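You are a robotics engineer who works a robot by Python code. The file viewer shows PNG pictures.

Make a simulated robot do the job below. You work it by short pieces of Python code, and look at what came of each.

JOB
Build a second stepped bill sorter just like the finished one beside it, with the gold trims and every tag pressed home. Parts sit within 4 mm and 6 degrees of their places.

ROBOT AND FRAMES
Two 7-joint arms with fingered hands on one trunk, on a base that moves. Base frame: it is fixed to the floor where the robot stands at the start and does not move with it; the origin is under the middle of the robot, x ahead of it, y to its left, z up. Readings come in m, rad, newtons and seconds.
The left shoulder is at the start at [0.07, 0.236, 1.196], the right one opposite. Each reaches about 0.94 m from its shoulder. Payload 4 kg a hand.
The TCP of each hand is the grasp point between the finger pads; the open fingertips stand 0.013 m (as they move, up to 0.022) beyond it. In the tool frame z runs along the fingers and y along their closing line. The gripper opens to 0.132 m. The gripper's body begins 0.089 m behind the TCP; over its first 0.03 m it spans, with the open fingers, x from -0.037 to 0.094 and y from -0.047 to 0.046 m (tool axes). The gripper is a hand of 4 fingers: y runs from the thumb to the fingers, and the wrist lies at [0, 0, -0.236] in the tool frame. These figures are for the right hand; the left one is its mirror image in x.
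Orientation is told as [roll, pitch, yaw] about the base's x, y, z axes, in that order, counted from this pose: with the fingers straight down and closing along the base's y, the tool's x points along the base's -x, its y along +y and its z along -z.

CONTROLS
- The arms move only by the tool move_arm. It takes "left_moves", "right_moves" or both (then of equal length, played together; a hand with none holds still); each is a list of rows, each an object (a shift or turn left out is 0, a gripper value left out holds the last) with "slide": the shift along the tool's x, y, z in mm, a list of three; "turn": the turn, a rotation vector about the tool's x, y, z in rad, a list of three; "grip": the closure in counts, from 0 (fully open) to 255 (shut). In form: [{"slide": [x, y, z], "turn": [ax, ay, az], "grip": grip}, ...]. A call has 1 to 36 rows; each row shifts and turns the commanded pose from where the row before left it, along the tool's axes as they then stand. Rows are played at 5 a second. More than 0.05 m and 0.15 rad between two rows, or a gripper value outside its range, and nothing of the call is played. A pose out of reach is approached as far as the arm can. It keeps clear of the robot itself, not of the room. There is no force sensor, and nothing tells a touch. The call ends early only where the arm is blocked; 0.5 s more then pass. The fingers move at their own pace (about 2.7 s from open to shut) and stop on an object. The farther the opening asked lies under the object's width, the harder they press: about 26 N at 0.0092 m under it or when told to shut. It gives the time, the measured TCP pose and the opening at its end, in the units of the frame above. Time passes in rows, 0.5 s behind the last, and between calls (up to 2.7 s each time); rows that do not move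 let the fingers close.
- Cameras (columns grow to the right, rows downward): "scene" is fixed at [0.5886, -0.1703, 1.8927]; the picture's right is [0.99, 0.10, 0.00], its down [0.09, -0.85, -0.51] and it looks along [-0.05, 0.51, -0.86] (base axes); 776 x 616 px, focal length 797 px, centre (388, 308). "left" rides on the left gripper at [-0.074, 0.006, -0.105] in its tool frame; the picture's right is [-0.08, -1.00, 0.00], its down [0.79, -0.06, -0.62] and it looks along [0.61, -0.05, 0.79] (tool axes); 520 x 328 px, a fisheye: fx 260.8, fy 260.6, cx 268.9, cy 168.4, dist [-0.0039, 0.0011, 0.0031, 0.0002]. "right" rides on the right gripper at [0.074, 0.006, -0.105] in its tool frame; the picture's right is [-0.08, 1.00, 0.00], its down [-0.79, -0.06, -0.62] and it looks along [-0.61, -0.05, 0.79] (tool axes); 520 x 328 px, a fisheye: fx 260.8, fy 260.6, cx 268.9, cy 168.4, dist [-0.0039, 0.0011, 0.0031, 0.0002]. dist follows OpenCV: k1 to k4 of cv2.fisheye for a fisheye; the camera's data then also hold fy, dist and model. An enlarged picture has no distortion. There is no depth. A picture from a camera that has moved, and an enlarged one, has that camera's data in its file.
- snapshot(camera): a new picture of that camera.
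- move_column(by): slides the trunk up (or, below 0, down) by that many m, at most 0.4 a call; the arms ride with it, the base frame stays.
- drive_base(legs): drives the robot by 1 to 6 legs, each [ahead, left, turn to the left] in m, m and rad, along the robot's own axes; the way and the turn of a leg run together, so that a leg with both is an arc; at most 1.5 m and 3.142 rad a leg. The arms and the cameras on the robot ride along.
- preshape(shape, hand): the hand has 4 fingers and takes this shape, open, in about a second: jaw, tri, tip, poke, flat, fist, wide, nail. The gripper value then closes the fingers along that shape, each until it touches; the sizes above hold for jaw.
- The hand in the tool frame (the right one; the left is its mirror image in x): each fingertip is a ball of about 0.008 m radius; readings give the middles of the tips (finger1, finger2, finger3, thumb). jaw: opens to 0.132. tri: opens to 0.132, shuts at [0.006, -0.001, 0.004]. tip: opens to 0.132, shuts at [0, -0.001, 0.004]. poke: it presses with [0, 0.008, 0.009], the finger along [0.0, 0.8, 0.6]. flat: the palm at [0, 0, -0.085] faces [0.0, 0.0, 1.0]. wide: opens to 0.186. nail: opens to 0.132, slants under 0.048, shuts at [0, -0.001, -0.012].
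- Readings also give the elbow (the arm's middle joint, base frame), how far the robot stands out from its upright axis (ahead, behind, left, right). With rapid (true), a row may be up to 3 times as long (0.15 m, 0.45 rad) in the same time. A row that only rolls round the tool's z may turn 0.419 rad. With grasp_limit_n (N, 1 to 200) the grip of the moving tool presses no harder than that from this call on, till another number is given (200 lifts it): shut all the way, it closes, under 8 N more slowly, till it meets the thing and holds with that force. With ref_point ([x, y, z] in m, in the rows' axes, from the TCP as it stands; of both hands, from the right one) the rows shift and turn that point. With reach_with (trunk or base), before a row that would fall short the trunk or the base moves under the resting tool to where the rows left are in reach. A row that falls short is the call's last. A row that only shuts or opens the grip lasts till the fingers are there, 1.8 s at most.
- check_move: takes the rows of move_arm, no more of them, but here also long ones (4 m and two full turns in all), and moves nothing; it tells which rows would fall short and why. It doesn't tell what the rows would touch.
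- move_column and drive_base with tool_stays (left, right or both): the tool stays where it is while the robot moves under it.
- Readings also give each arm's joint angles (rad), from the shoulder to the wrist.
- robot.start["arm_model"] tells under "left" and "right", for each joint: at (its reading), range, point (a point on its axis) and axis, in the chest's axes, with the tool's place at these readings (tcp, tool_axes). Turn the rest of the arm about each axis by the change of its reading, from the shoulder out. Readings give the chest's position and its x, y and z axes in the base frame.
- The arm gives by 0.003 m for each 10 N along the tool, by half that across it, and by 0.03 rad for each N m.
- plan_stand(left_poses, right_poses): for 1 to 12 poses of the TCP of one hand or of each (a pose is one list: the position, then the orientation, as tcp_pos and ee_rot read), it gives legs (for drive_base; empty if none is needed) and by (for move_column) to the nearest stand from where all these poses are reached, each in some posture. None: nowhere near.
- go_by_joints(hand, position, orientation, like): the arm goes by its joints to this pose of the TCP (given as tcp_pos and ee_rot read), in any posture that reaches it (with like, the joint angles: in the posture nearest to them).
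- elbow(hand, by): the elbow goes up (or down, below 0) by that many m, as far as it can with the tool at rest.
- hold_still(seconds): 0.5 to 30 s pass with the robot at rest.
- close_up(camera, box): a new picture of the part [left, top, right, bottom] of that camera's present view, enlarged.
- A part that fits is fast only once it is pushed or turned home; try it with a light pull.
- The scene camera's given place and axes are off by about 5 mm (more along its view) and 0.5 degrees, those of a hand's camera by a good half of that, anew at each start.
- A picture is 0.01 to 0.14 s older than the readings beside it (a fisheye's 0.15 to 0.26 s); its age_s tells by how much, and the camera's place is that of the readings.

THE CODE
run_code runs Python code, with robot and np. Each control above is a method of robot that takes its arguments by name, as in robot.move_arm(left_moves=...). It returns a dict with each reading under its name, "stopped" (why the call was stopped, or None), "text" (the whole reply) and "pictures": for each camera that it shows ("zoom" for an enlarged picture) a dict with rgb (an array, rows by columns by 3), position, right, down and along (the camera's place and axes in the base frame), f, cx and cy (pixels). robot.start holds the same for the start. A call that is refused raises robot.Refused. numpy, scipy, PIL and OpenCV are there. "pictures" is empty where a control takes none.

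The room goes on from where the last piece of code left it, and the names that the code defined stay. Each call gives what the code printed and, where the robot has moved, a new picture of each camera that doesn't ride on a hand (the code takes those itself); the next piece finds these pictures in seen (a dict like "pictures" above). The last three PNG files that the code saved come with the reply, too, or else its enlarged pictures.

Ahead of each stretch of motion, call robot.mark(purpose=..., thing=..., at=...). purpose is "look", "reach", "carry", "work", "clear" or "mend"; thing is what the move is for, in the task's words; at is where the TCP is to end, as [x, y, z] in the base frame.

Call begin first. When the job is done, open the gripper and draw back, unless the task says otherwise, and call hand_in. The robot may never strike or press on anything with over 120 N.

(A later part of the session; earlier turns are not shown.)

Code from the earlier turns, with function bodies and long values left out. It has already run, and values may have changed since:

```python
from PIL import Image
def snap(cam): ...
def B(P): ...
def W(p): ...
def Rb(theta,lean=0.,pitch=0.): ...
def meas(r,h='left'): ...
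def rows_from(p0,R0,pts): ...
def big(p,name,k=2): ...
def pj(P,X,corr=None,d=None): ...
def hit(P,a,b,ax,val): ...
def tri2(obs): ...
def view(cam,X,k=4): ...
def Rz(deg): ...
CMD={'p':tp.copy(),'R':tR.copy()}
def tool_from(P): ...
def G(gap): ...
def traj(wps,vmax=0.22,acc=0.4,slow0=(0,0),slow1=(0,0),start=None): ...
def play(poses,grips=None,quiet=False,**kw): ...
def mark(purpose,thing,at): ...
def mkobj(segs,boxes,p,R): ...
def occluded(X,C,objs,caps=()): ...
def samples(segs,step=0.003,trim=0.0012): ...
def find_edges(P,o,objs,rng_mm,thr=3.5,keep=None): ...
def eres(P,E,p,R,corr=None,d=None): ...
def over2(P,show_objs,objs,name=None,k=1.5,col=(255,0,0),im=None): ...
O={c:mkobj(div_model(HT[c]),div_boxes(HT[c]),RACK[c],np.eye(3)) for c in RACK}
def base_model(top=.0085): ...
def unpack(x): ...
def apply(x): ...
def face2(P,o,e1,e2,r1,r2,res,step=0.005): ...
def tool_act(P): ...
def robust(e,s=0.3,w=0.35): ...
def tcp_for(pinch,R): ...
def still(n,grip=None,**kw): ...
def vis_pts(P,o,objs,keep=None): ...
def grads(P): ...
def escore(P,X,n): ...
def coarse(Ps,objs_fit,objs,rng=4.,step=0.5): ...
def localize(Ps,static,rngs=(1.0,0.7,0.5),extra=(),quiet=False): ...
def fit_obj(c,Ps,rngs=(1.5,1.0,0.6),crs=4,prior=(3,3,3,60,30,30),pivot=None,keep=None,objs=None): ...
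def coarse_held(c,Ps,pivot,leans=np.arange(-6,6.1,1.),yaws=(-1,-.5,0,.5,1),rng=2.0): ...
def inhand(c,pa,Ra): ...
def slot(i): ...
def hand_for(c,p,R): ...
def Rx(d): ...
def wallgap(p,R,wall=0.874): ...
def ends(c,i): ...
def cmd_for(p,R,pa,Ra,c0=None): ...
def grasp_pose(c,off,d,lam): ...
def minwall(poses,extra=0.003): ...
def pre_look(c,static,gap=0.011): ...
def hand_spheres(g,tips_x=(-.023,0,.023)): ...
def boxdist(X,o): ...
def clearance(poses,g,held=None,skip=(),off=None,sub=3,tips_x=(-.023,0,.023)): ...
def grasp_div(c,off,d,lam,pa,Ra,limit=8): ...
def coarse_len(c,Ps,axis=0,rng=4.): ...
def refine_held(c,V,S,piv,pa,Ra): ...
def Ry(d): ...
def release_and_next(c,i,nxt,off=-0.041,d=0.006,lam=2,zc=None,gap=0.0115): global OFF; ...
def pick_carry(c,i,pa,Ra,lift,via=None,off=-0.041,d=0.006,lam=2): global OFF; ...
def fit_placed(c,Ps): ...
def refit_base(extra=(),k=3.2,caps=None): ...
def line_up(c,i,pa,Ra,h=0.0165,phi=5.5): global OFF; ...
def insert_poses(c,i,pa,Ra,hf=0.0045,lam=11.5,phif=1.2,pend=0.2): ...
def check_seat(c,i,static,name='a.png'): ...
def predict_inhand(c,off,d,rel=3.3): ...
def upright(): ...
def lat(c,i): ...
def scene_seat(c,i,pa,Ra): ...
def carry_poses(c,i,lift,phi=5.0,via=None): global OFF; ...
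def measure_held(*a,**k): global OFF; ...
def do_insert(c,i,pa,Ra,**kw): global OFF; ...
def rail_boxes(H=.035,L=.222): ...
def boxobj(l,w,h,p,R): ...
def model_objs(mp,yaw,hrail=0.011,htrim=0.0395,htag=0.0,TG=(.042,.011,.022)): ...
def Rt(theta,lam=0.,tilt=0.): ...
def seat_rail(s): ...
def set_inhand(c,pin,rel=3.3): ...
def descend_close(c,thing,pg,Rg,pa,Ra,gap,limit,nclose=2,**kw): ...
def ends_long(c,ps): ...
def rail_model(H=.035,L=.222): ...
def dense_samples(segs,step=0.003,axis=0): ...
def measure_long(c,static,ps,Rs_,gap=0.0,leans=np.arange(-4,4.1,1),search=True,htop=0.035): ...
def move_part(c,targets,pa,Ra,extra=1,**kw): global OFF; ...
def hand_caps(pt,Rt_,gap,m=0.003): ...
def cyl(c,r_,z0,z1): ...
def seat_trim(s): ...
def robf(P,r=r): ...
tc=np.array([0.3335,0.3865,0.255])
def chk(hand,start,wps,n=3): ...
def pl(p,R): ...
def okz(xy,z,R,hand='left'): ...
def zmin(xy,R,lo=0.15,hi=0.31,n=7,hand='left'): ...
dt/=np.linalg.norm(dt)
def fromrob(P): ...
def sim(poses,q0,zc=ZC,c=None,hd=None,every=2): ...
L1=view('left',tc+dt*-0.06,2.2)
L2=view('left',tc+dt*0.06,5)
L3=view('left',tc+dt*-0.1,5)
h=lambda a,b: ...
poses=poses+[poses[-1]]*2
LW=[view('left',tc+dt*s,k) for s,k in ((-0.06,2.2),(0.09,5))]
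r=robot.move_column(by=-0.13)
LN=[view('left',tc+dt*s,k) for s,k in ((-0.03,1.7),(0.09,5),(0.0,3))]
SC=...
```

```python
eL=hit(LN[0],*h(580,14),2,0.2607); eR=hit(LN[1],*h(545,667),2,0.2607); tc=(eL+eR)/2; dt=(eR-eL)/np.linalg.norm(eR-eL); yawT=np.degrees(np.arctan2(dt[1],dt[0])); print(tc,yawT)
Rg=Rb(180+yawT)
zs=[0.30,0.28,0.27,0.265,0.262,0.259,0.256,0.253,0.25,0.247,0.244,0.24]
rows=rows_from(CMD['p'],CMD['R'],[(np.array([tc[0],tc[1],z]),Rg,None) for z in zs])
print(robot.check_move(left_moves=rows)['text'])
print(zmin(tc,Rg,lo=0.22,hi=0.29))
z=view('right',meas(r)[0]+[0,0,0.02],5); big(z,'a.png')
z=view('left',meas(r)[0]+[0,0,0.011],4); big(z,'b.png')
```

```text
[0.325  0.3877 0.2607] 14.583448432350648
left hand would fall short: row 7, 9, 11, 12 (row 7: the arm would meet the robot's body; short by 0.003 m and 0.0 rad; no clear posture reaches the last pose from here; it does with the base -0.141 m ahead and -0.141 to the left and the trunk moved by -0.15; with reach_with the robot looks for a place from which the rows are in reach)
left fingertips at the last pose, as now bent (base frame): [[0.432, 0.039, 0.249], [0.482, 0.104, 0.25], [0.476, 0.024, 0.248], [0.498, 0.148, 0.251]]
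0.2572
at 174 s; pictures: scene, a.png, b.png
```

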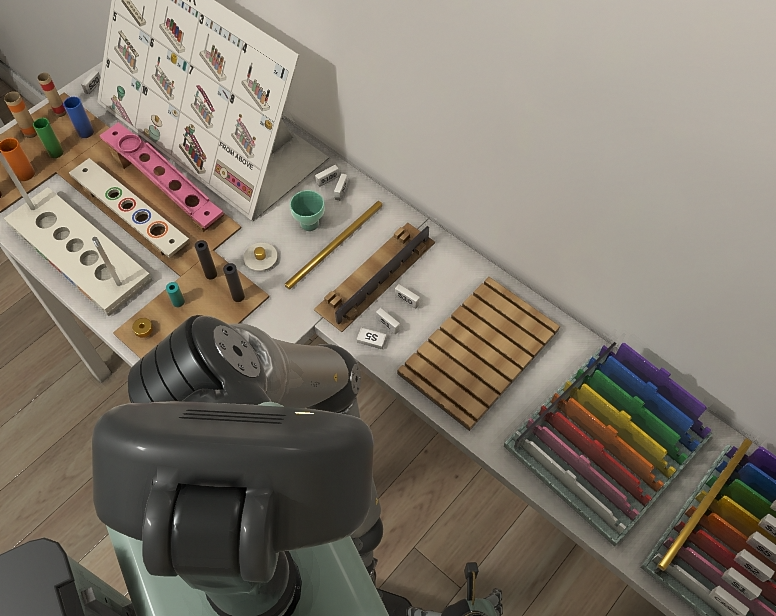

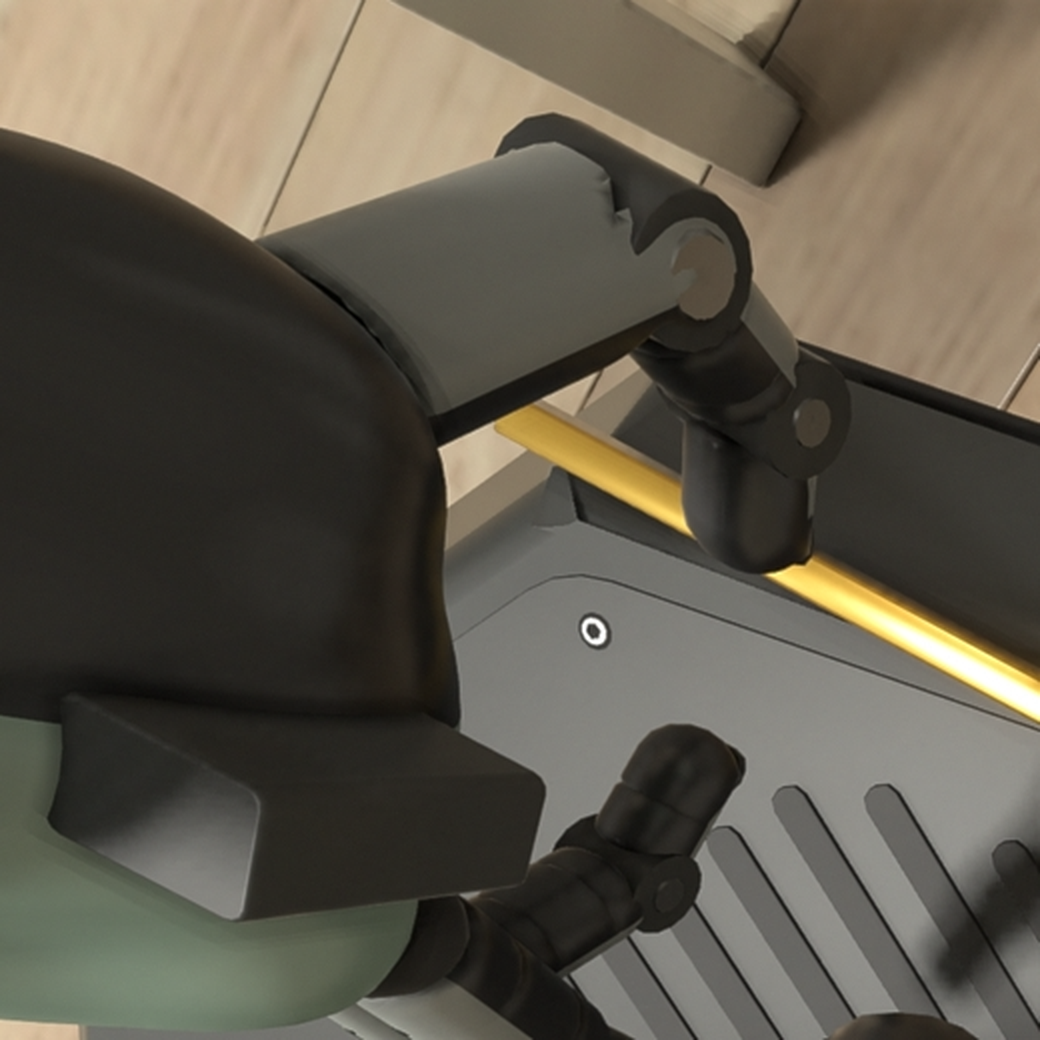

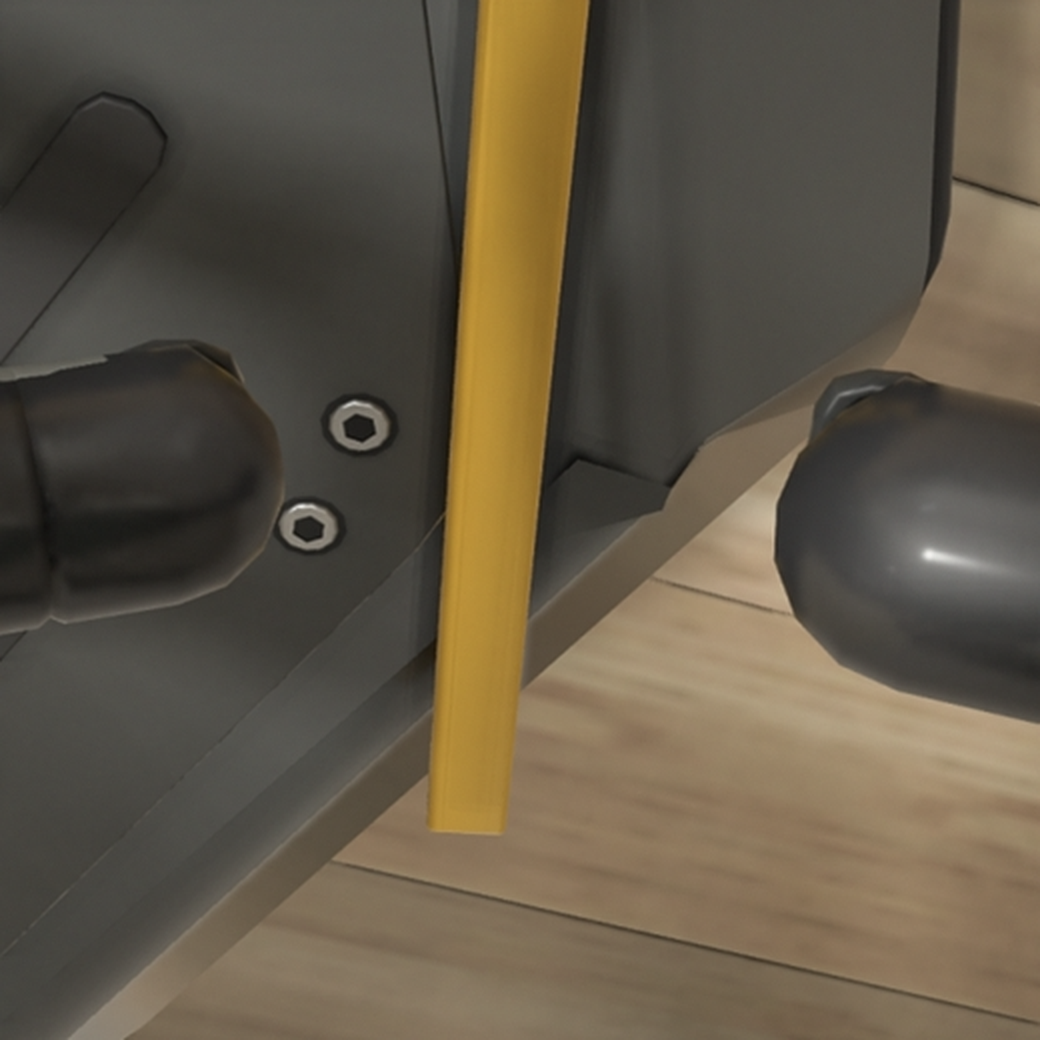

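```python
dn=np.array([-dt[1],dt[0],0])
x=tc-dt*0.088
for lam in (0,-1,-2,-3,-5):
    R=Rt(180+yawT,lam); z=zmin(x,R,lo=0.245,hi=0.275,n=6)
    tips=np.array(r['left_fingertips'])@R.T; print(lam,z,np.round(z+tips[:,2]-0.008,4))
R=Rt(180+yawT,-2)
for z in (0.259,0.258,0.257,0.256,0.255,0.254):
    rows=rows_from(CMD['p'],CMD['R'],[(np.array([x[0],x[1],zz]),R,None) for zz in (0.29,0.265,z)])
    print(z,robot.check_move(left_moves=rows)['text'][:140])
```

```text
0 0.2572 [0.2596 0.2604 0.2587 0.2612]
-1 0.2562 [0.2604 0.2598 0.2595 0.2598]
-2 0.2562 [0.2621 0.2602 0.2612 0.2594]
-3 0.2572 [0.2649 0.2616 0.264  0.2599]
-5 0.2577 [0.2688 0.2629 0.2679 0.2596]
0.259 every row is in reach
left fingertips at the last pose, as now bent (base frame): [[0.35, 0.071, 0.271], [0.399, 0.136, 0.269], [0.394, 0.05
0.258 every row is in reach
left fingertips at the last pose, as now bent (base frame): [[0.35, 0.071, 0.27], [0.399, 0.136, 0.268], [0.394, 0.056
0.257 every row is in reach
left fingertips at the last pose, as now bent (base frame): [[0.35, 0.071, 0.269], [0.4, 0.136, 0.267], [0.394, 0.056,
0.256 every row is in reach
left fingertips at the last pose, as now bent (base frame): [[0.35, 0.071, 0.268], [0.399, 0.136, 0.266], [0.394, 0.05
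0.255 left hand would fall short: row 3 (row 3: the arm would meet the robot's body; short by 0.004 m and 0.0 rad; no clear posture reaches the la
0.254 left hand would fall short: row 3 (row 3: the arm would meet the robot's body; short by 0.005 m and 0.0 rad; no clear posture reaches the la
at 174 s; pictures: scene
```

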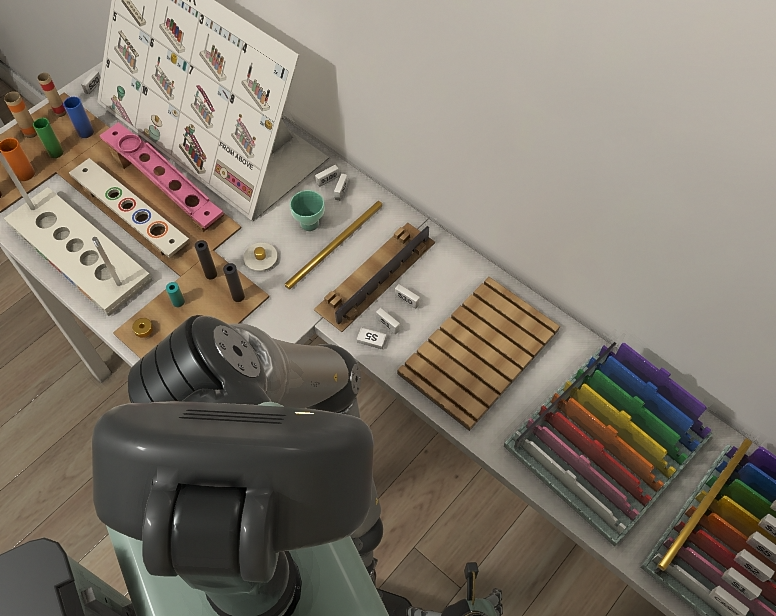

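```python
R=Rt(180+yawT,-1.3)
x=tc-dt*0.088
poses,_=traj([(np.array([x[0],x[1],0.275]),R,0.015),(np.array([x[0],x[1],0.257]),R)],vmax=0.12,slow1=(0.01,0.03))
poses=poses+[poses[-1]]
mark('mend','gold trim',poses[-1][0])
r=play(poses,[G(0.019)]*len(poses)); print(r['left_fingertips'],'elbow',B(np.array(r['left_elbow'])),r['chest position'])
pm=meas(r)[0]
LN=[view('left',X,k) for X,k in ((tc,1.7),(pm+[0,0,0.008],5),(eR,6))]
big(LN[1],'a.png'); big(LN[0],'b.png'); z=view('right',pm+[0,0,0.012],6); big(z,'c.png')
```

```text
t 176.7 stop None tcp [0.2394 0.3644 0.2568] dev mm [-0.4 -1.1 -0.2] rot dev deg [ 0.1  -0.21 -0.03] gap 0.0199 q [ 0.31  0.32 -2.17  0.85 -0.09 -0.39 -0.34]
[[-0.0238, 0.102, -0.0121], [-0.0003, 0.0178, -0.0103], [0.0232, 0.1003, -0.0105], [0.0002, -0.0189, -0.0128]] elbow [0.1538 0.4467 0.835 ] [0.4304, -0.0788, 1.1596]
at 177 s; pictures: scene, a.png, b.png, c.png
```

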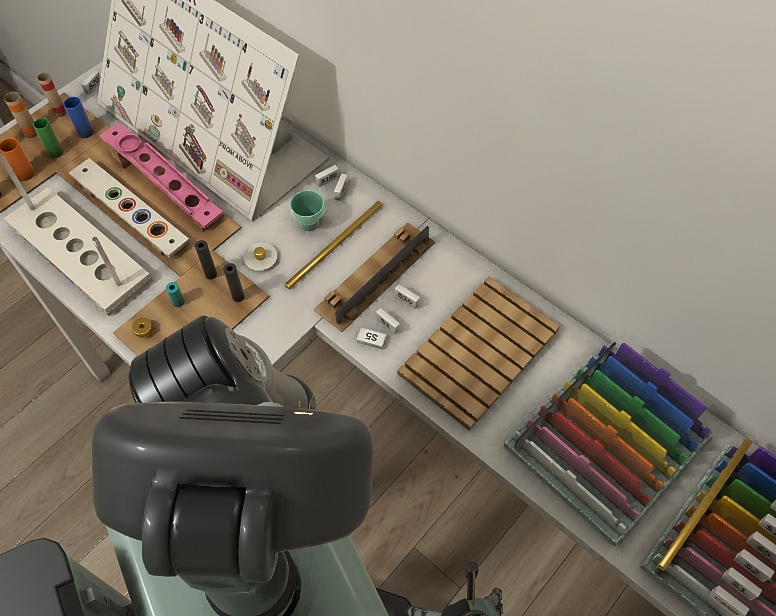

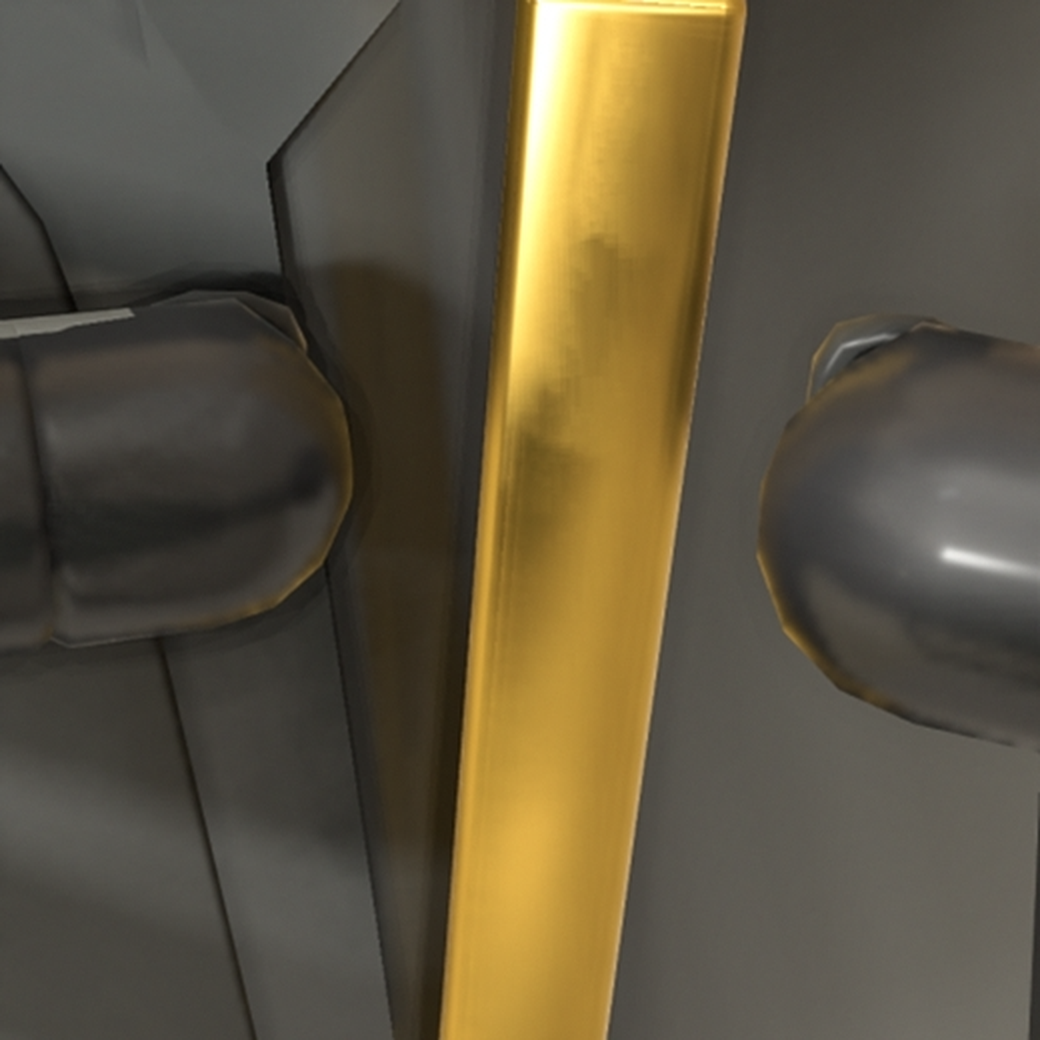

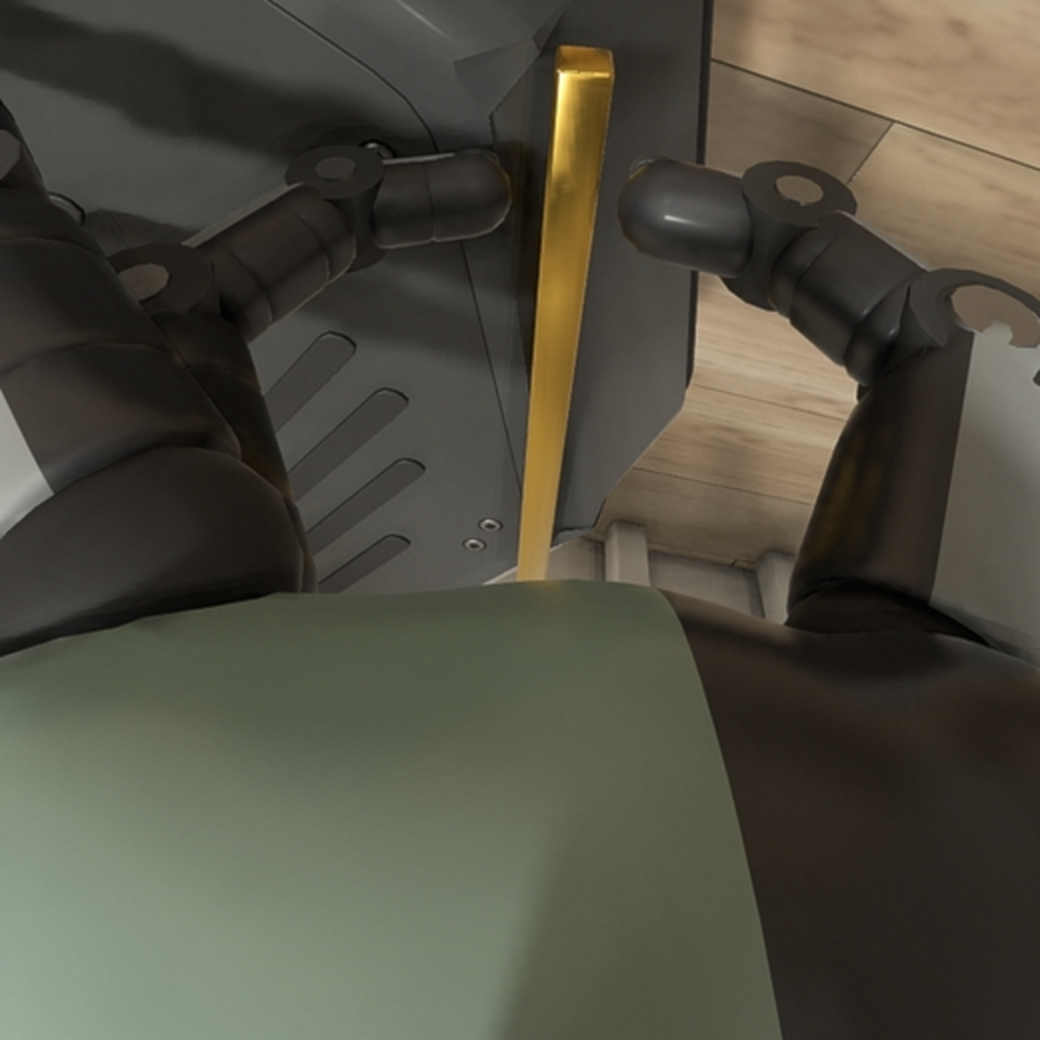

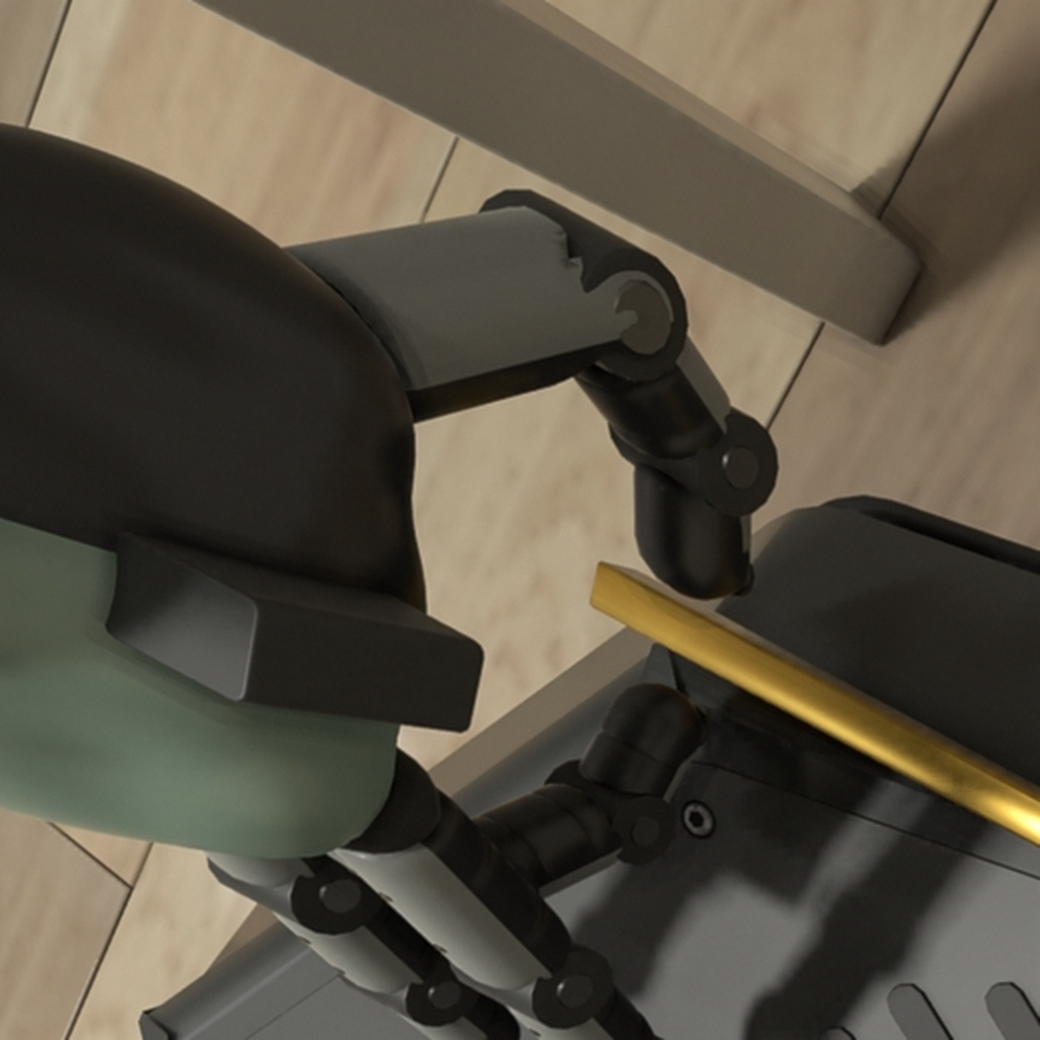

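```python
E1=view('left',eL+[0,0,-0.004],6); big(E1,'a.png')
print(pj(E1,eL)*2+.5, pj(E1,eL+[0,0,-0.0095])*2+.5)
E2=view('right',tc+dt*0.06,6); big(E2,'b.png')
print(np.round(tool_from(E1)[0],4))
```

```text
[514.0452 590.3194] [515.5393 484.2655]
[0.2391 0.3647 0.2565]
at 177 s; pictures: a.png, b.png
```

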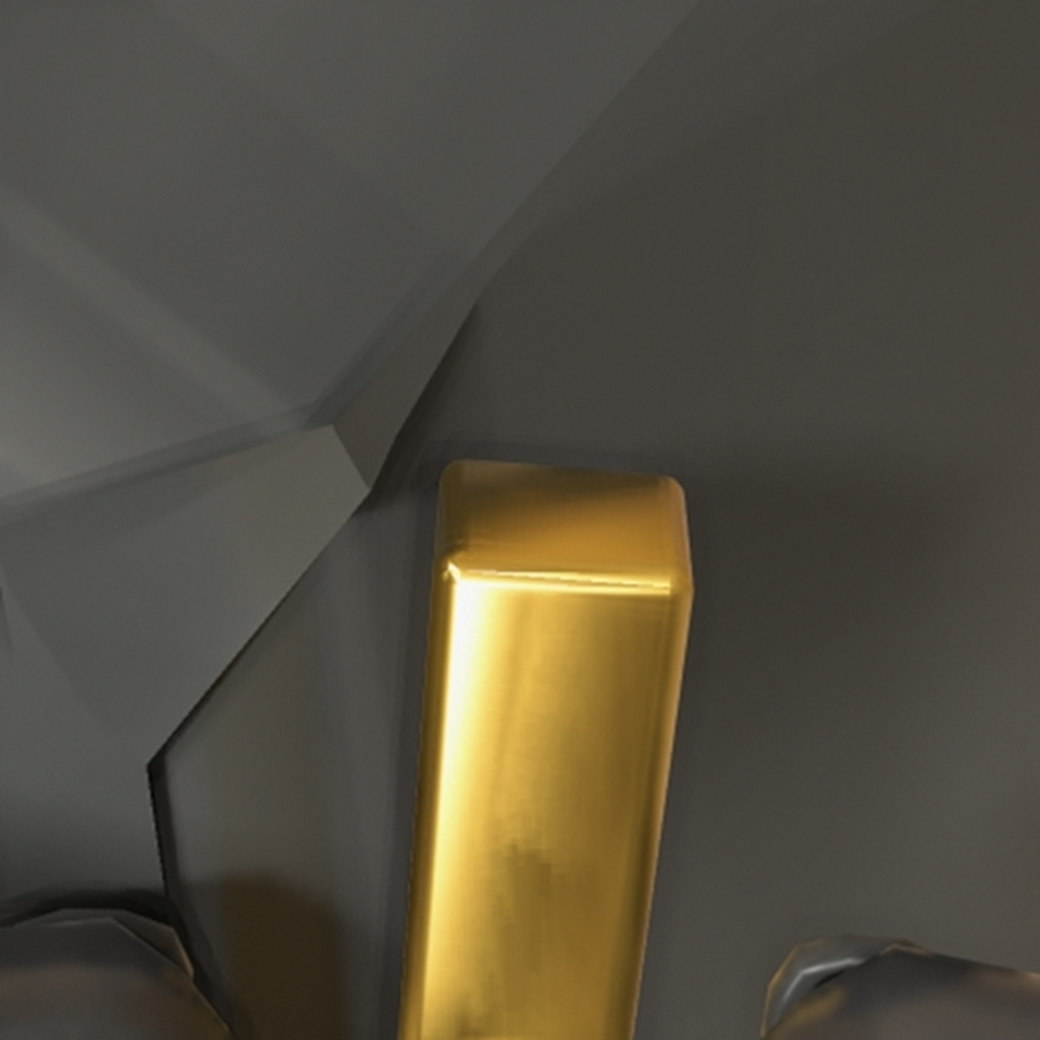

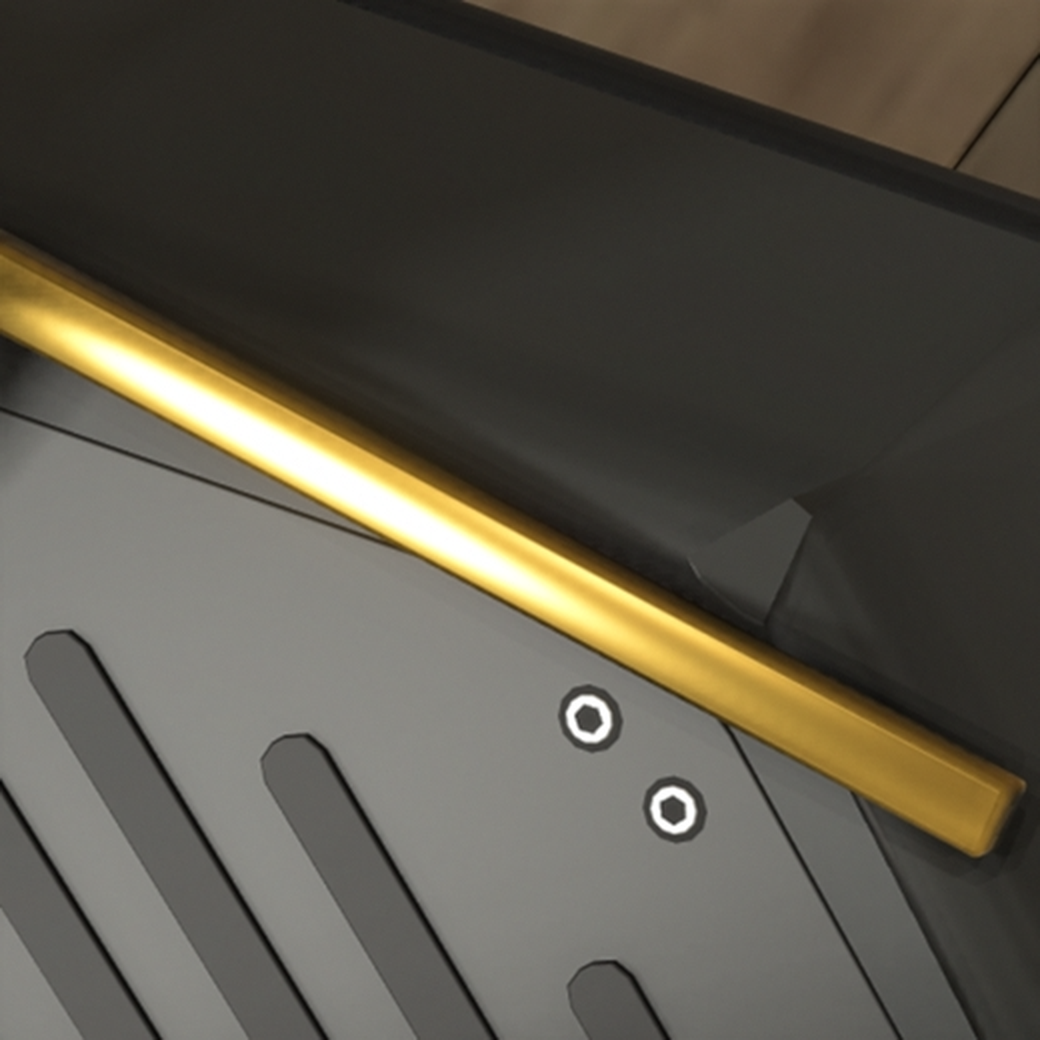

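```python
piv=np.array([tc[0],tc[1],0])+dt*0.054; xs=np.array([x[0],x[1],0.2565])+dn*0.001; R_s=R.copy()
def arcpose(a,z=0.2565,dr=0.): 
    v=xs-piv; v[2]=0; v=v*(1+dr/np.linalg.norm(v)); p=piv+Rz(-a)@v; p[2]=z; return p,Rz(-a)@R_s
full=[arcpose(a) for a in np.linspace(0,70,15)[1:]]
print(robot.check_move(left_moves=rows_from(CMD['p'],CMD['R'],[(p,R_,None) for p,R_ in full]))['text'][:400])
poses=[arcpose(a) for a in (0.5,2,4,6,8,10,11,11)]
mark('mend','gold trim',poses[-1][0])
r=play(poses,[G(0.012)]*len(poses)); print(r['left_fingertips'],'elbow',B(np.array(r['left_elbow'])),r['chest position'])
pm=meas(r)[0]
LN=[view('left',X,k) for X,k in ((pm+CMD['R']@[0.03,0,0],1.9),(pm+[0,0,0.004],5))]
big(LN[1],'a.png'); big(LN[0],'b.png'); big(snap('right'),'c.png')
```

```text
left hand would fall short: row 3 (row 3: the arm would meet the robot's body; short by 0.005 m and 0.035 rad; another posture of the arm reaches the last pose; with reach_with the robot looks for a place from which the rows are in reach)
left fingertips at the last pose, as now bent (base frame): [[0.442, 0.273, 0.27], [0.526, 0.249, 0.267], [0.443, 0.227, 0.268], [0.563, 0.249, 0.269]]
t 178.3 stop None tcp [0.2376 0.3816 0.2559] dev mm [  2.1 -11.8  -0.6] rot dev deg [-0.01 -0.12  4.61] gap 0.0106 q [ 0.33  0.34 -2.15  0.84 -0.12 -0.36 -0.46]
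[[-0.0231, 0.1001, -0.0099], [0.0003, 0.0135, -0.0111], [0.0232, 0.1003, -0.0105], [-0.0005, -0.0148, -0.0125]] elbow [0.1531 0.4533 0.8347] [0.4304, -0.0787, 1.1593]
at 178 s; pictures: scene, a.png, b.png, c.png
```

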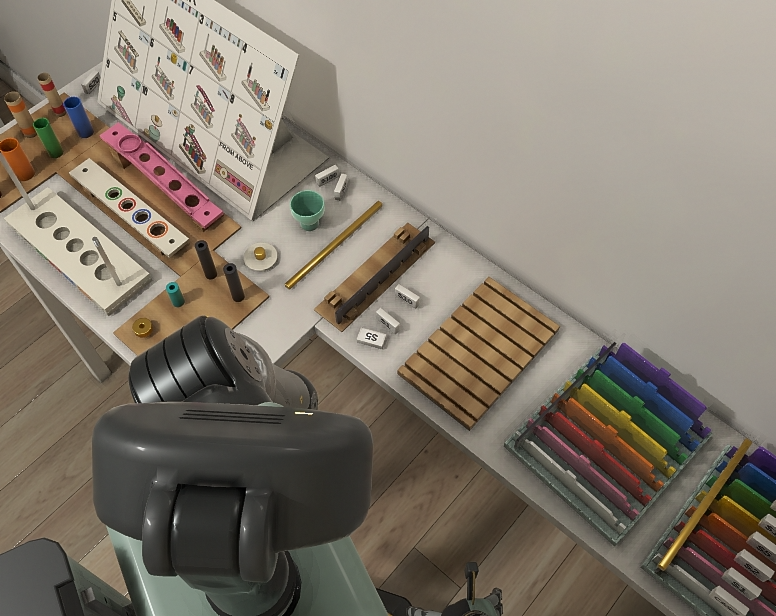

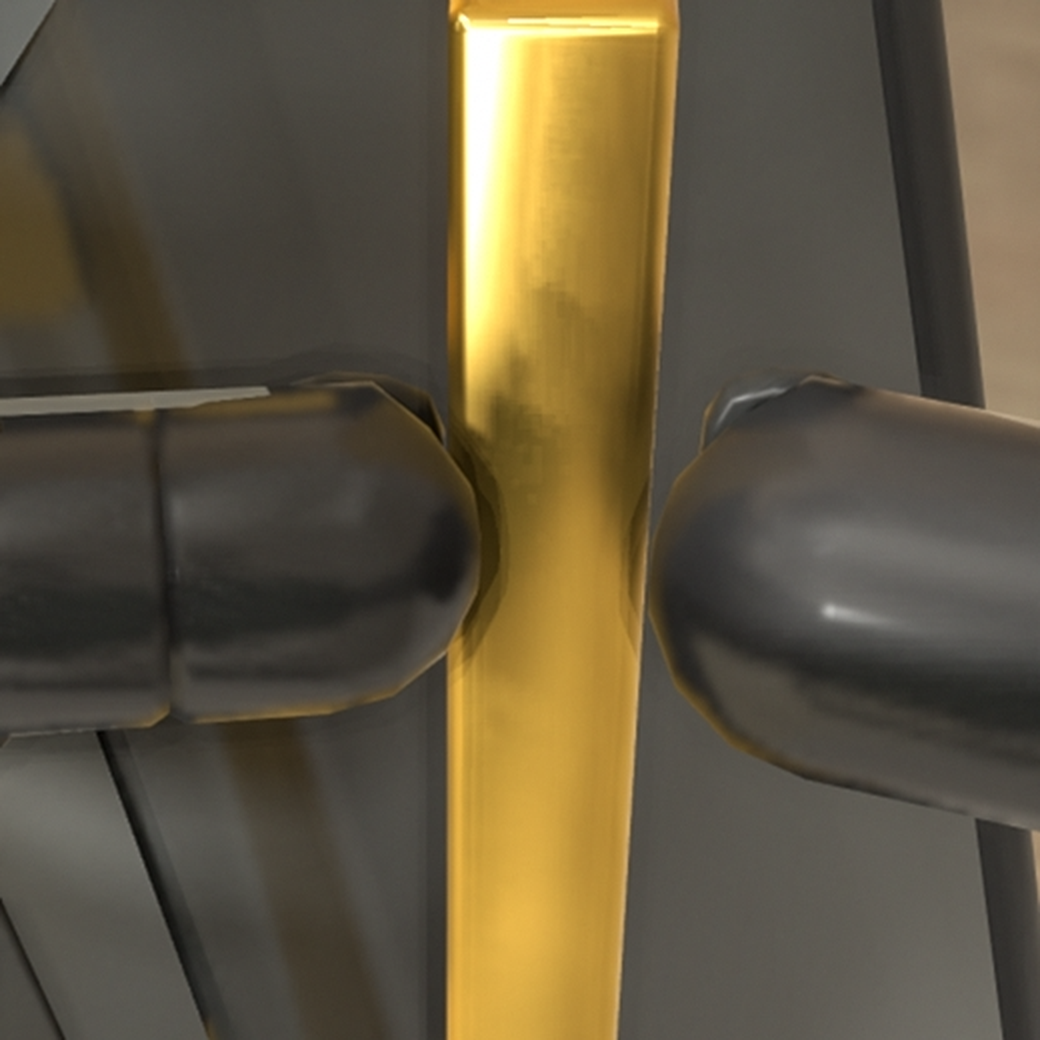

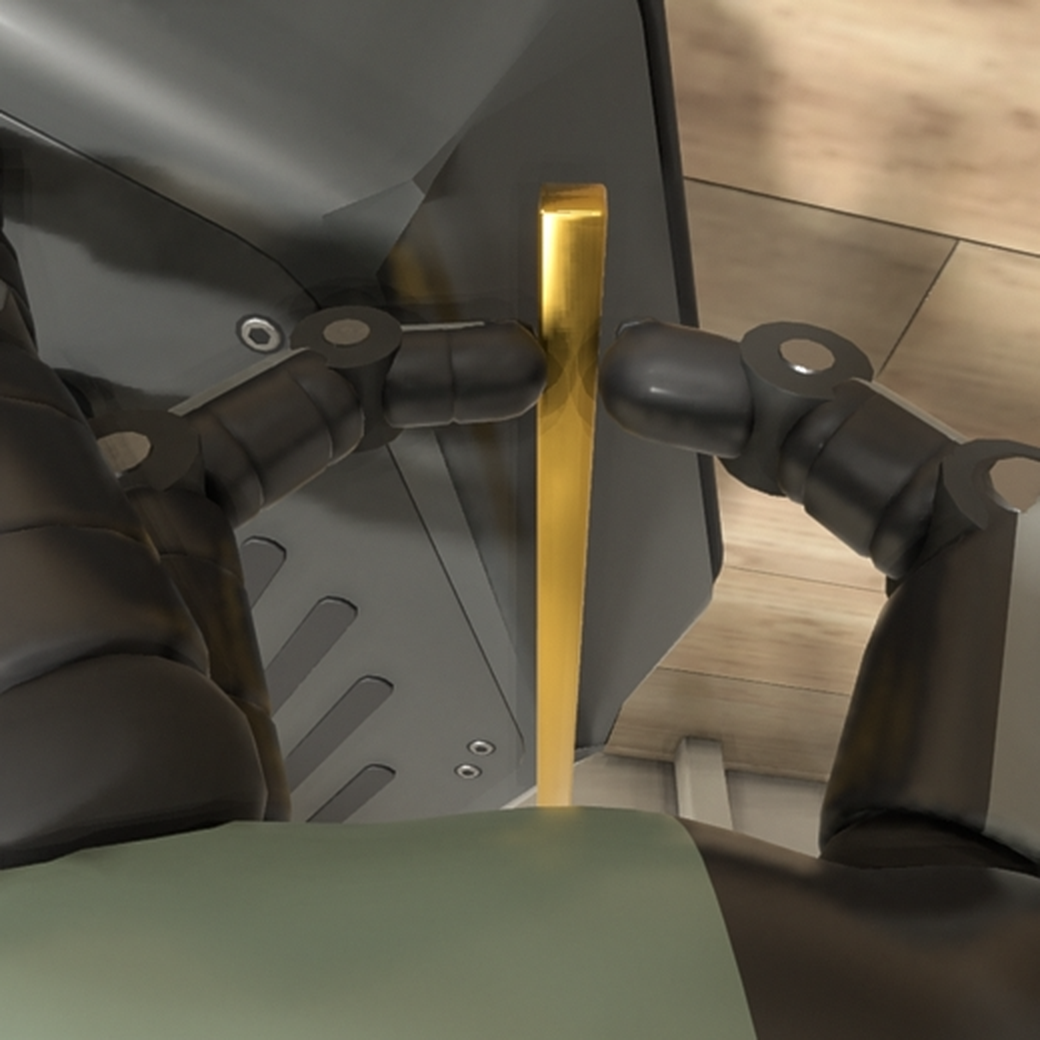

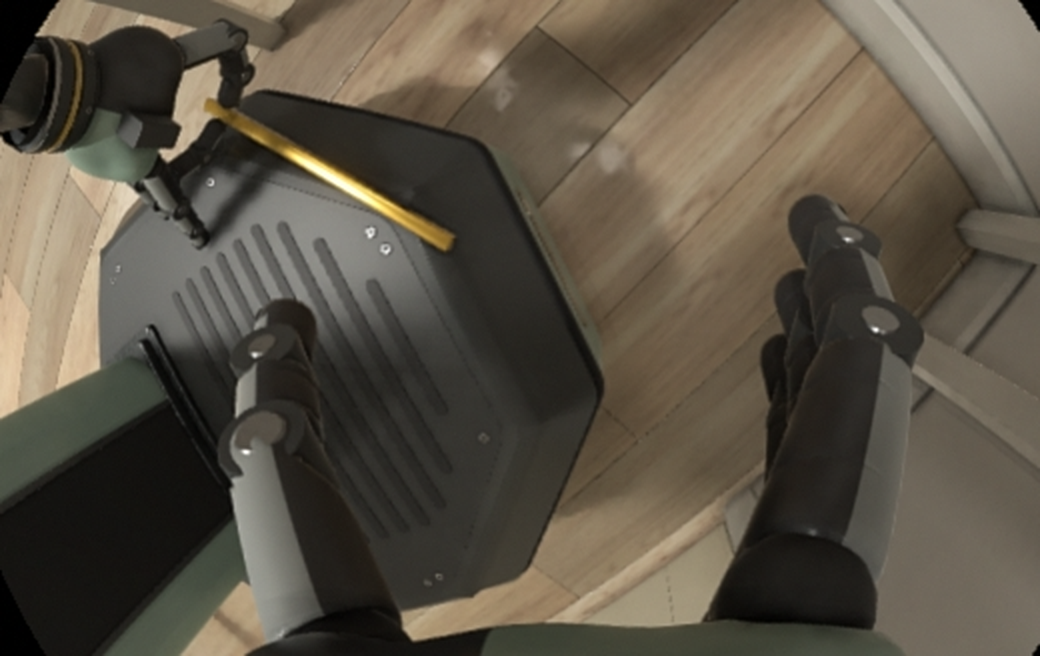

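```python
print(r['text'][:900])
print(robot.check_move(left_moves=[{'slide':[0,0,0]}])['text'])
pm,Rm=meas(r); tips=np.array(r['left_fingertips']); print(np.round(W(pm+tips[1]@Rm.T),4), np.round(W(CMD['p']+tips[1]@CMD['R'].T),4))
```

```text
time: 178.3
left_tcp_pos: [0.415, 0.1727, 0.2559]
left_ee_rot: [0.023, 0.002, 2.665]
left_finger_gap: 0.0106
left_shape: nail
left_fingertips: [[-0.0231, 0.1001, -0.0099], [0.0003, 0.0135, -0.0111], [0.0232, 0.1003, -0.0105], [-0.0005, -0.0148, -0.0125]]
left_joint angles: [0.328, 0.335, -2.149, 0.838, -0.117, -0.361, -0.464]
left_elbow: [0.3879, 0.2801, 0.8347]
left hand out of reach, approached as far as the arm can: row 6 (row 6: the arm would meet the robot's body; short by 0.005 m and 0.035 rad)
right_tcp_pos: [0.6752, 0.0993, 0.4477]
right_ee_rot: [-0.093, 0.379, -1.425]
right_finger_gap: 0.1321
right_shape: jaw
right_fingertips: [[0.0231, 0.0741, 0.0054], [0.0, 0.0733, 0.0048], [-0.0234, 0.0745, 0.0052], [0.0003, -0.0749, 0.0039]]
right_joint angles: [-0.204, 0.115, -0.496, 1.457, -0.497, -0.904, 1.365]
right_elbow: [0.5938, -0.281, 0.8134]
left joints allow a turn about the tool'
every row is in reach
left fingertips at the last pose, as now bent (base frame): [[0.349, 0.095, 0.267], [0.408, 0.16, 0.267], [0.389, 0.073, 0.268], [0.421, 0.186, 0.269]]
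[0.4092 0.1608 0.2673] [0.4134 0.1722 0.2679]
at 178 s; pictures: scene
```

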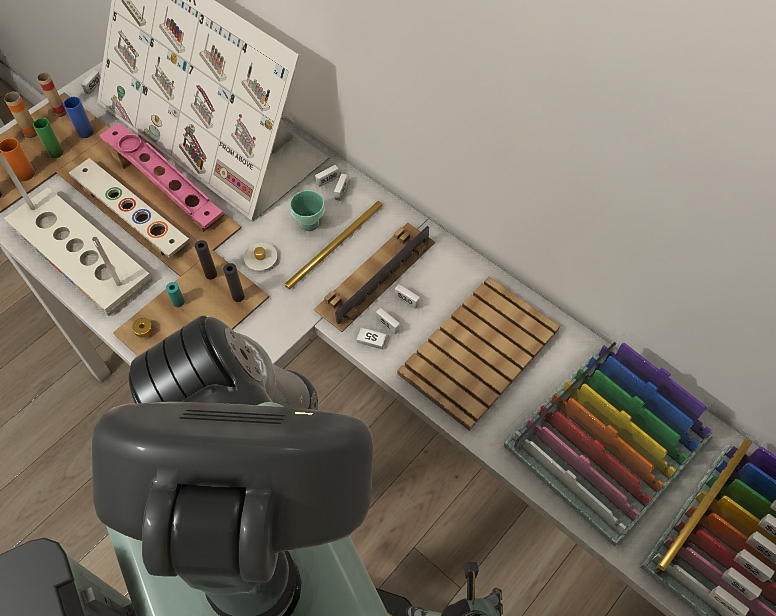

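```python
a0=6.2; CMD['p'],CMD['R']=arcpose(a0)
for dz in (0,0.0003,0.0006,0.001,0.0015):
    full=[arcpose(a,0.2565+dz) for a in np.linspace(a0,70,22)]
    print(dz,robot.check_move(left_moves=rows_from(CMD['p'],CMD['R'],[(p,R_,None) for p,R_ in full]))['text'][:200].split('\n')[0])
qn=np.array(r['left_joint angles']); print(np.round([robf(p) for p,_ in full[::3]],3))
```

```text
0 every row is in reach
0.0003 every row is in reach
0.0006 every row is in reach
0.001 every row is in reach
0.0015 every row is in reach
[[0.122 0.219 0.258]
 [0.142 0.228 0.258]
 [0.164 0.234 0.258]
 [0.186 0.237 0.258]
 [0.209 0.236 0.258]
 [0.231 0.231 0.258]
 [0.252 0.223 0.258]
 [0.272 0.212 0.258]]
at 178 s; pictures: scene
```

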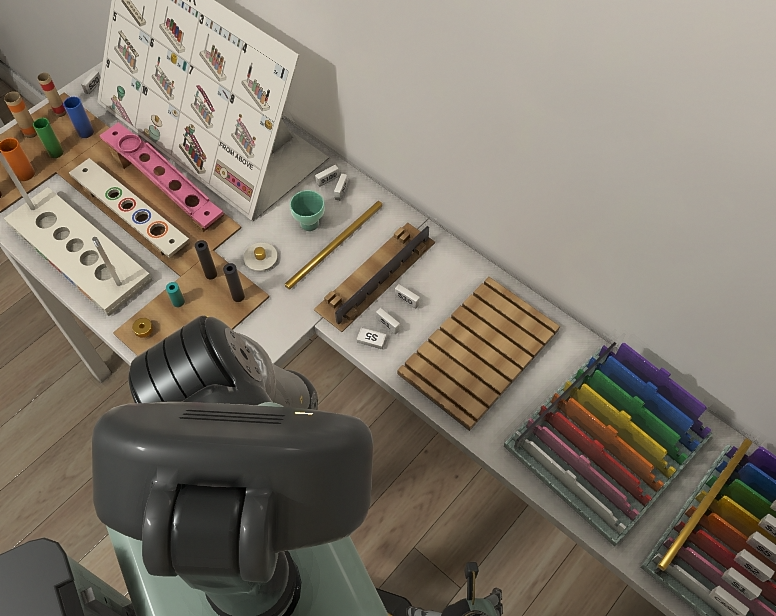

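```python
_play=play
def play(poses,grips=None,quiet=False,**kw):
    r=_play(poses,grips,quiet,**kw)
    for l in r['text'].split('\n'):
        if 'out of reach' in l or 'short' in l or 'blocked' in l: print('!!',l)
    return r
poses=[arcpose(a,0.2568) for a in (7,9,12,15,18,21,24,27,30,33,36,38.5,40,40)]
mark('mend','gold trim',poses[-1][0])
r=play(poses); print(r['left_fingertips'],'elbow',B(np.array(r['left_elbow'])),r['chest position'])
pm=meas(r)[0]
LN=[view('left',X,k) for X,k in ((pm+CMD['R']@[0.03,0,0],1.9),(pm+[0,0,0.004],5))]
big(LN[0],'b.png'); big(snap('right'),'c.png')
```

```text
t 181.5 stop None tcp [0.2511 0.4623 0.2565] dev mm [ 1.7 -0.9 -0.3] rot dev deg [-0.09 -0.02 -0.19] gap 0.0118 q [ 0.43  0.29 -2.17  0.72 -0.22 -0.22 -1.  ]
[[-0.0234, 0.1023, -0.0118], [-0.0005, 0.0137, -0.011], [0.0227, 0.0996, -0.0084], [0.0, -0.0163, -0.012]] elbow [0.176  0.4826 0.8446] [0.4307, -0.0785, 1.1593]
at 182 s; pictures: scene, b.png, c.png
```

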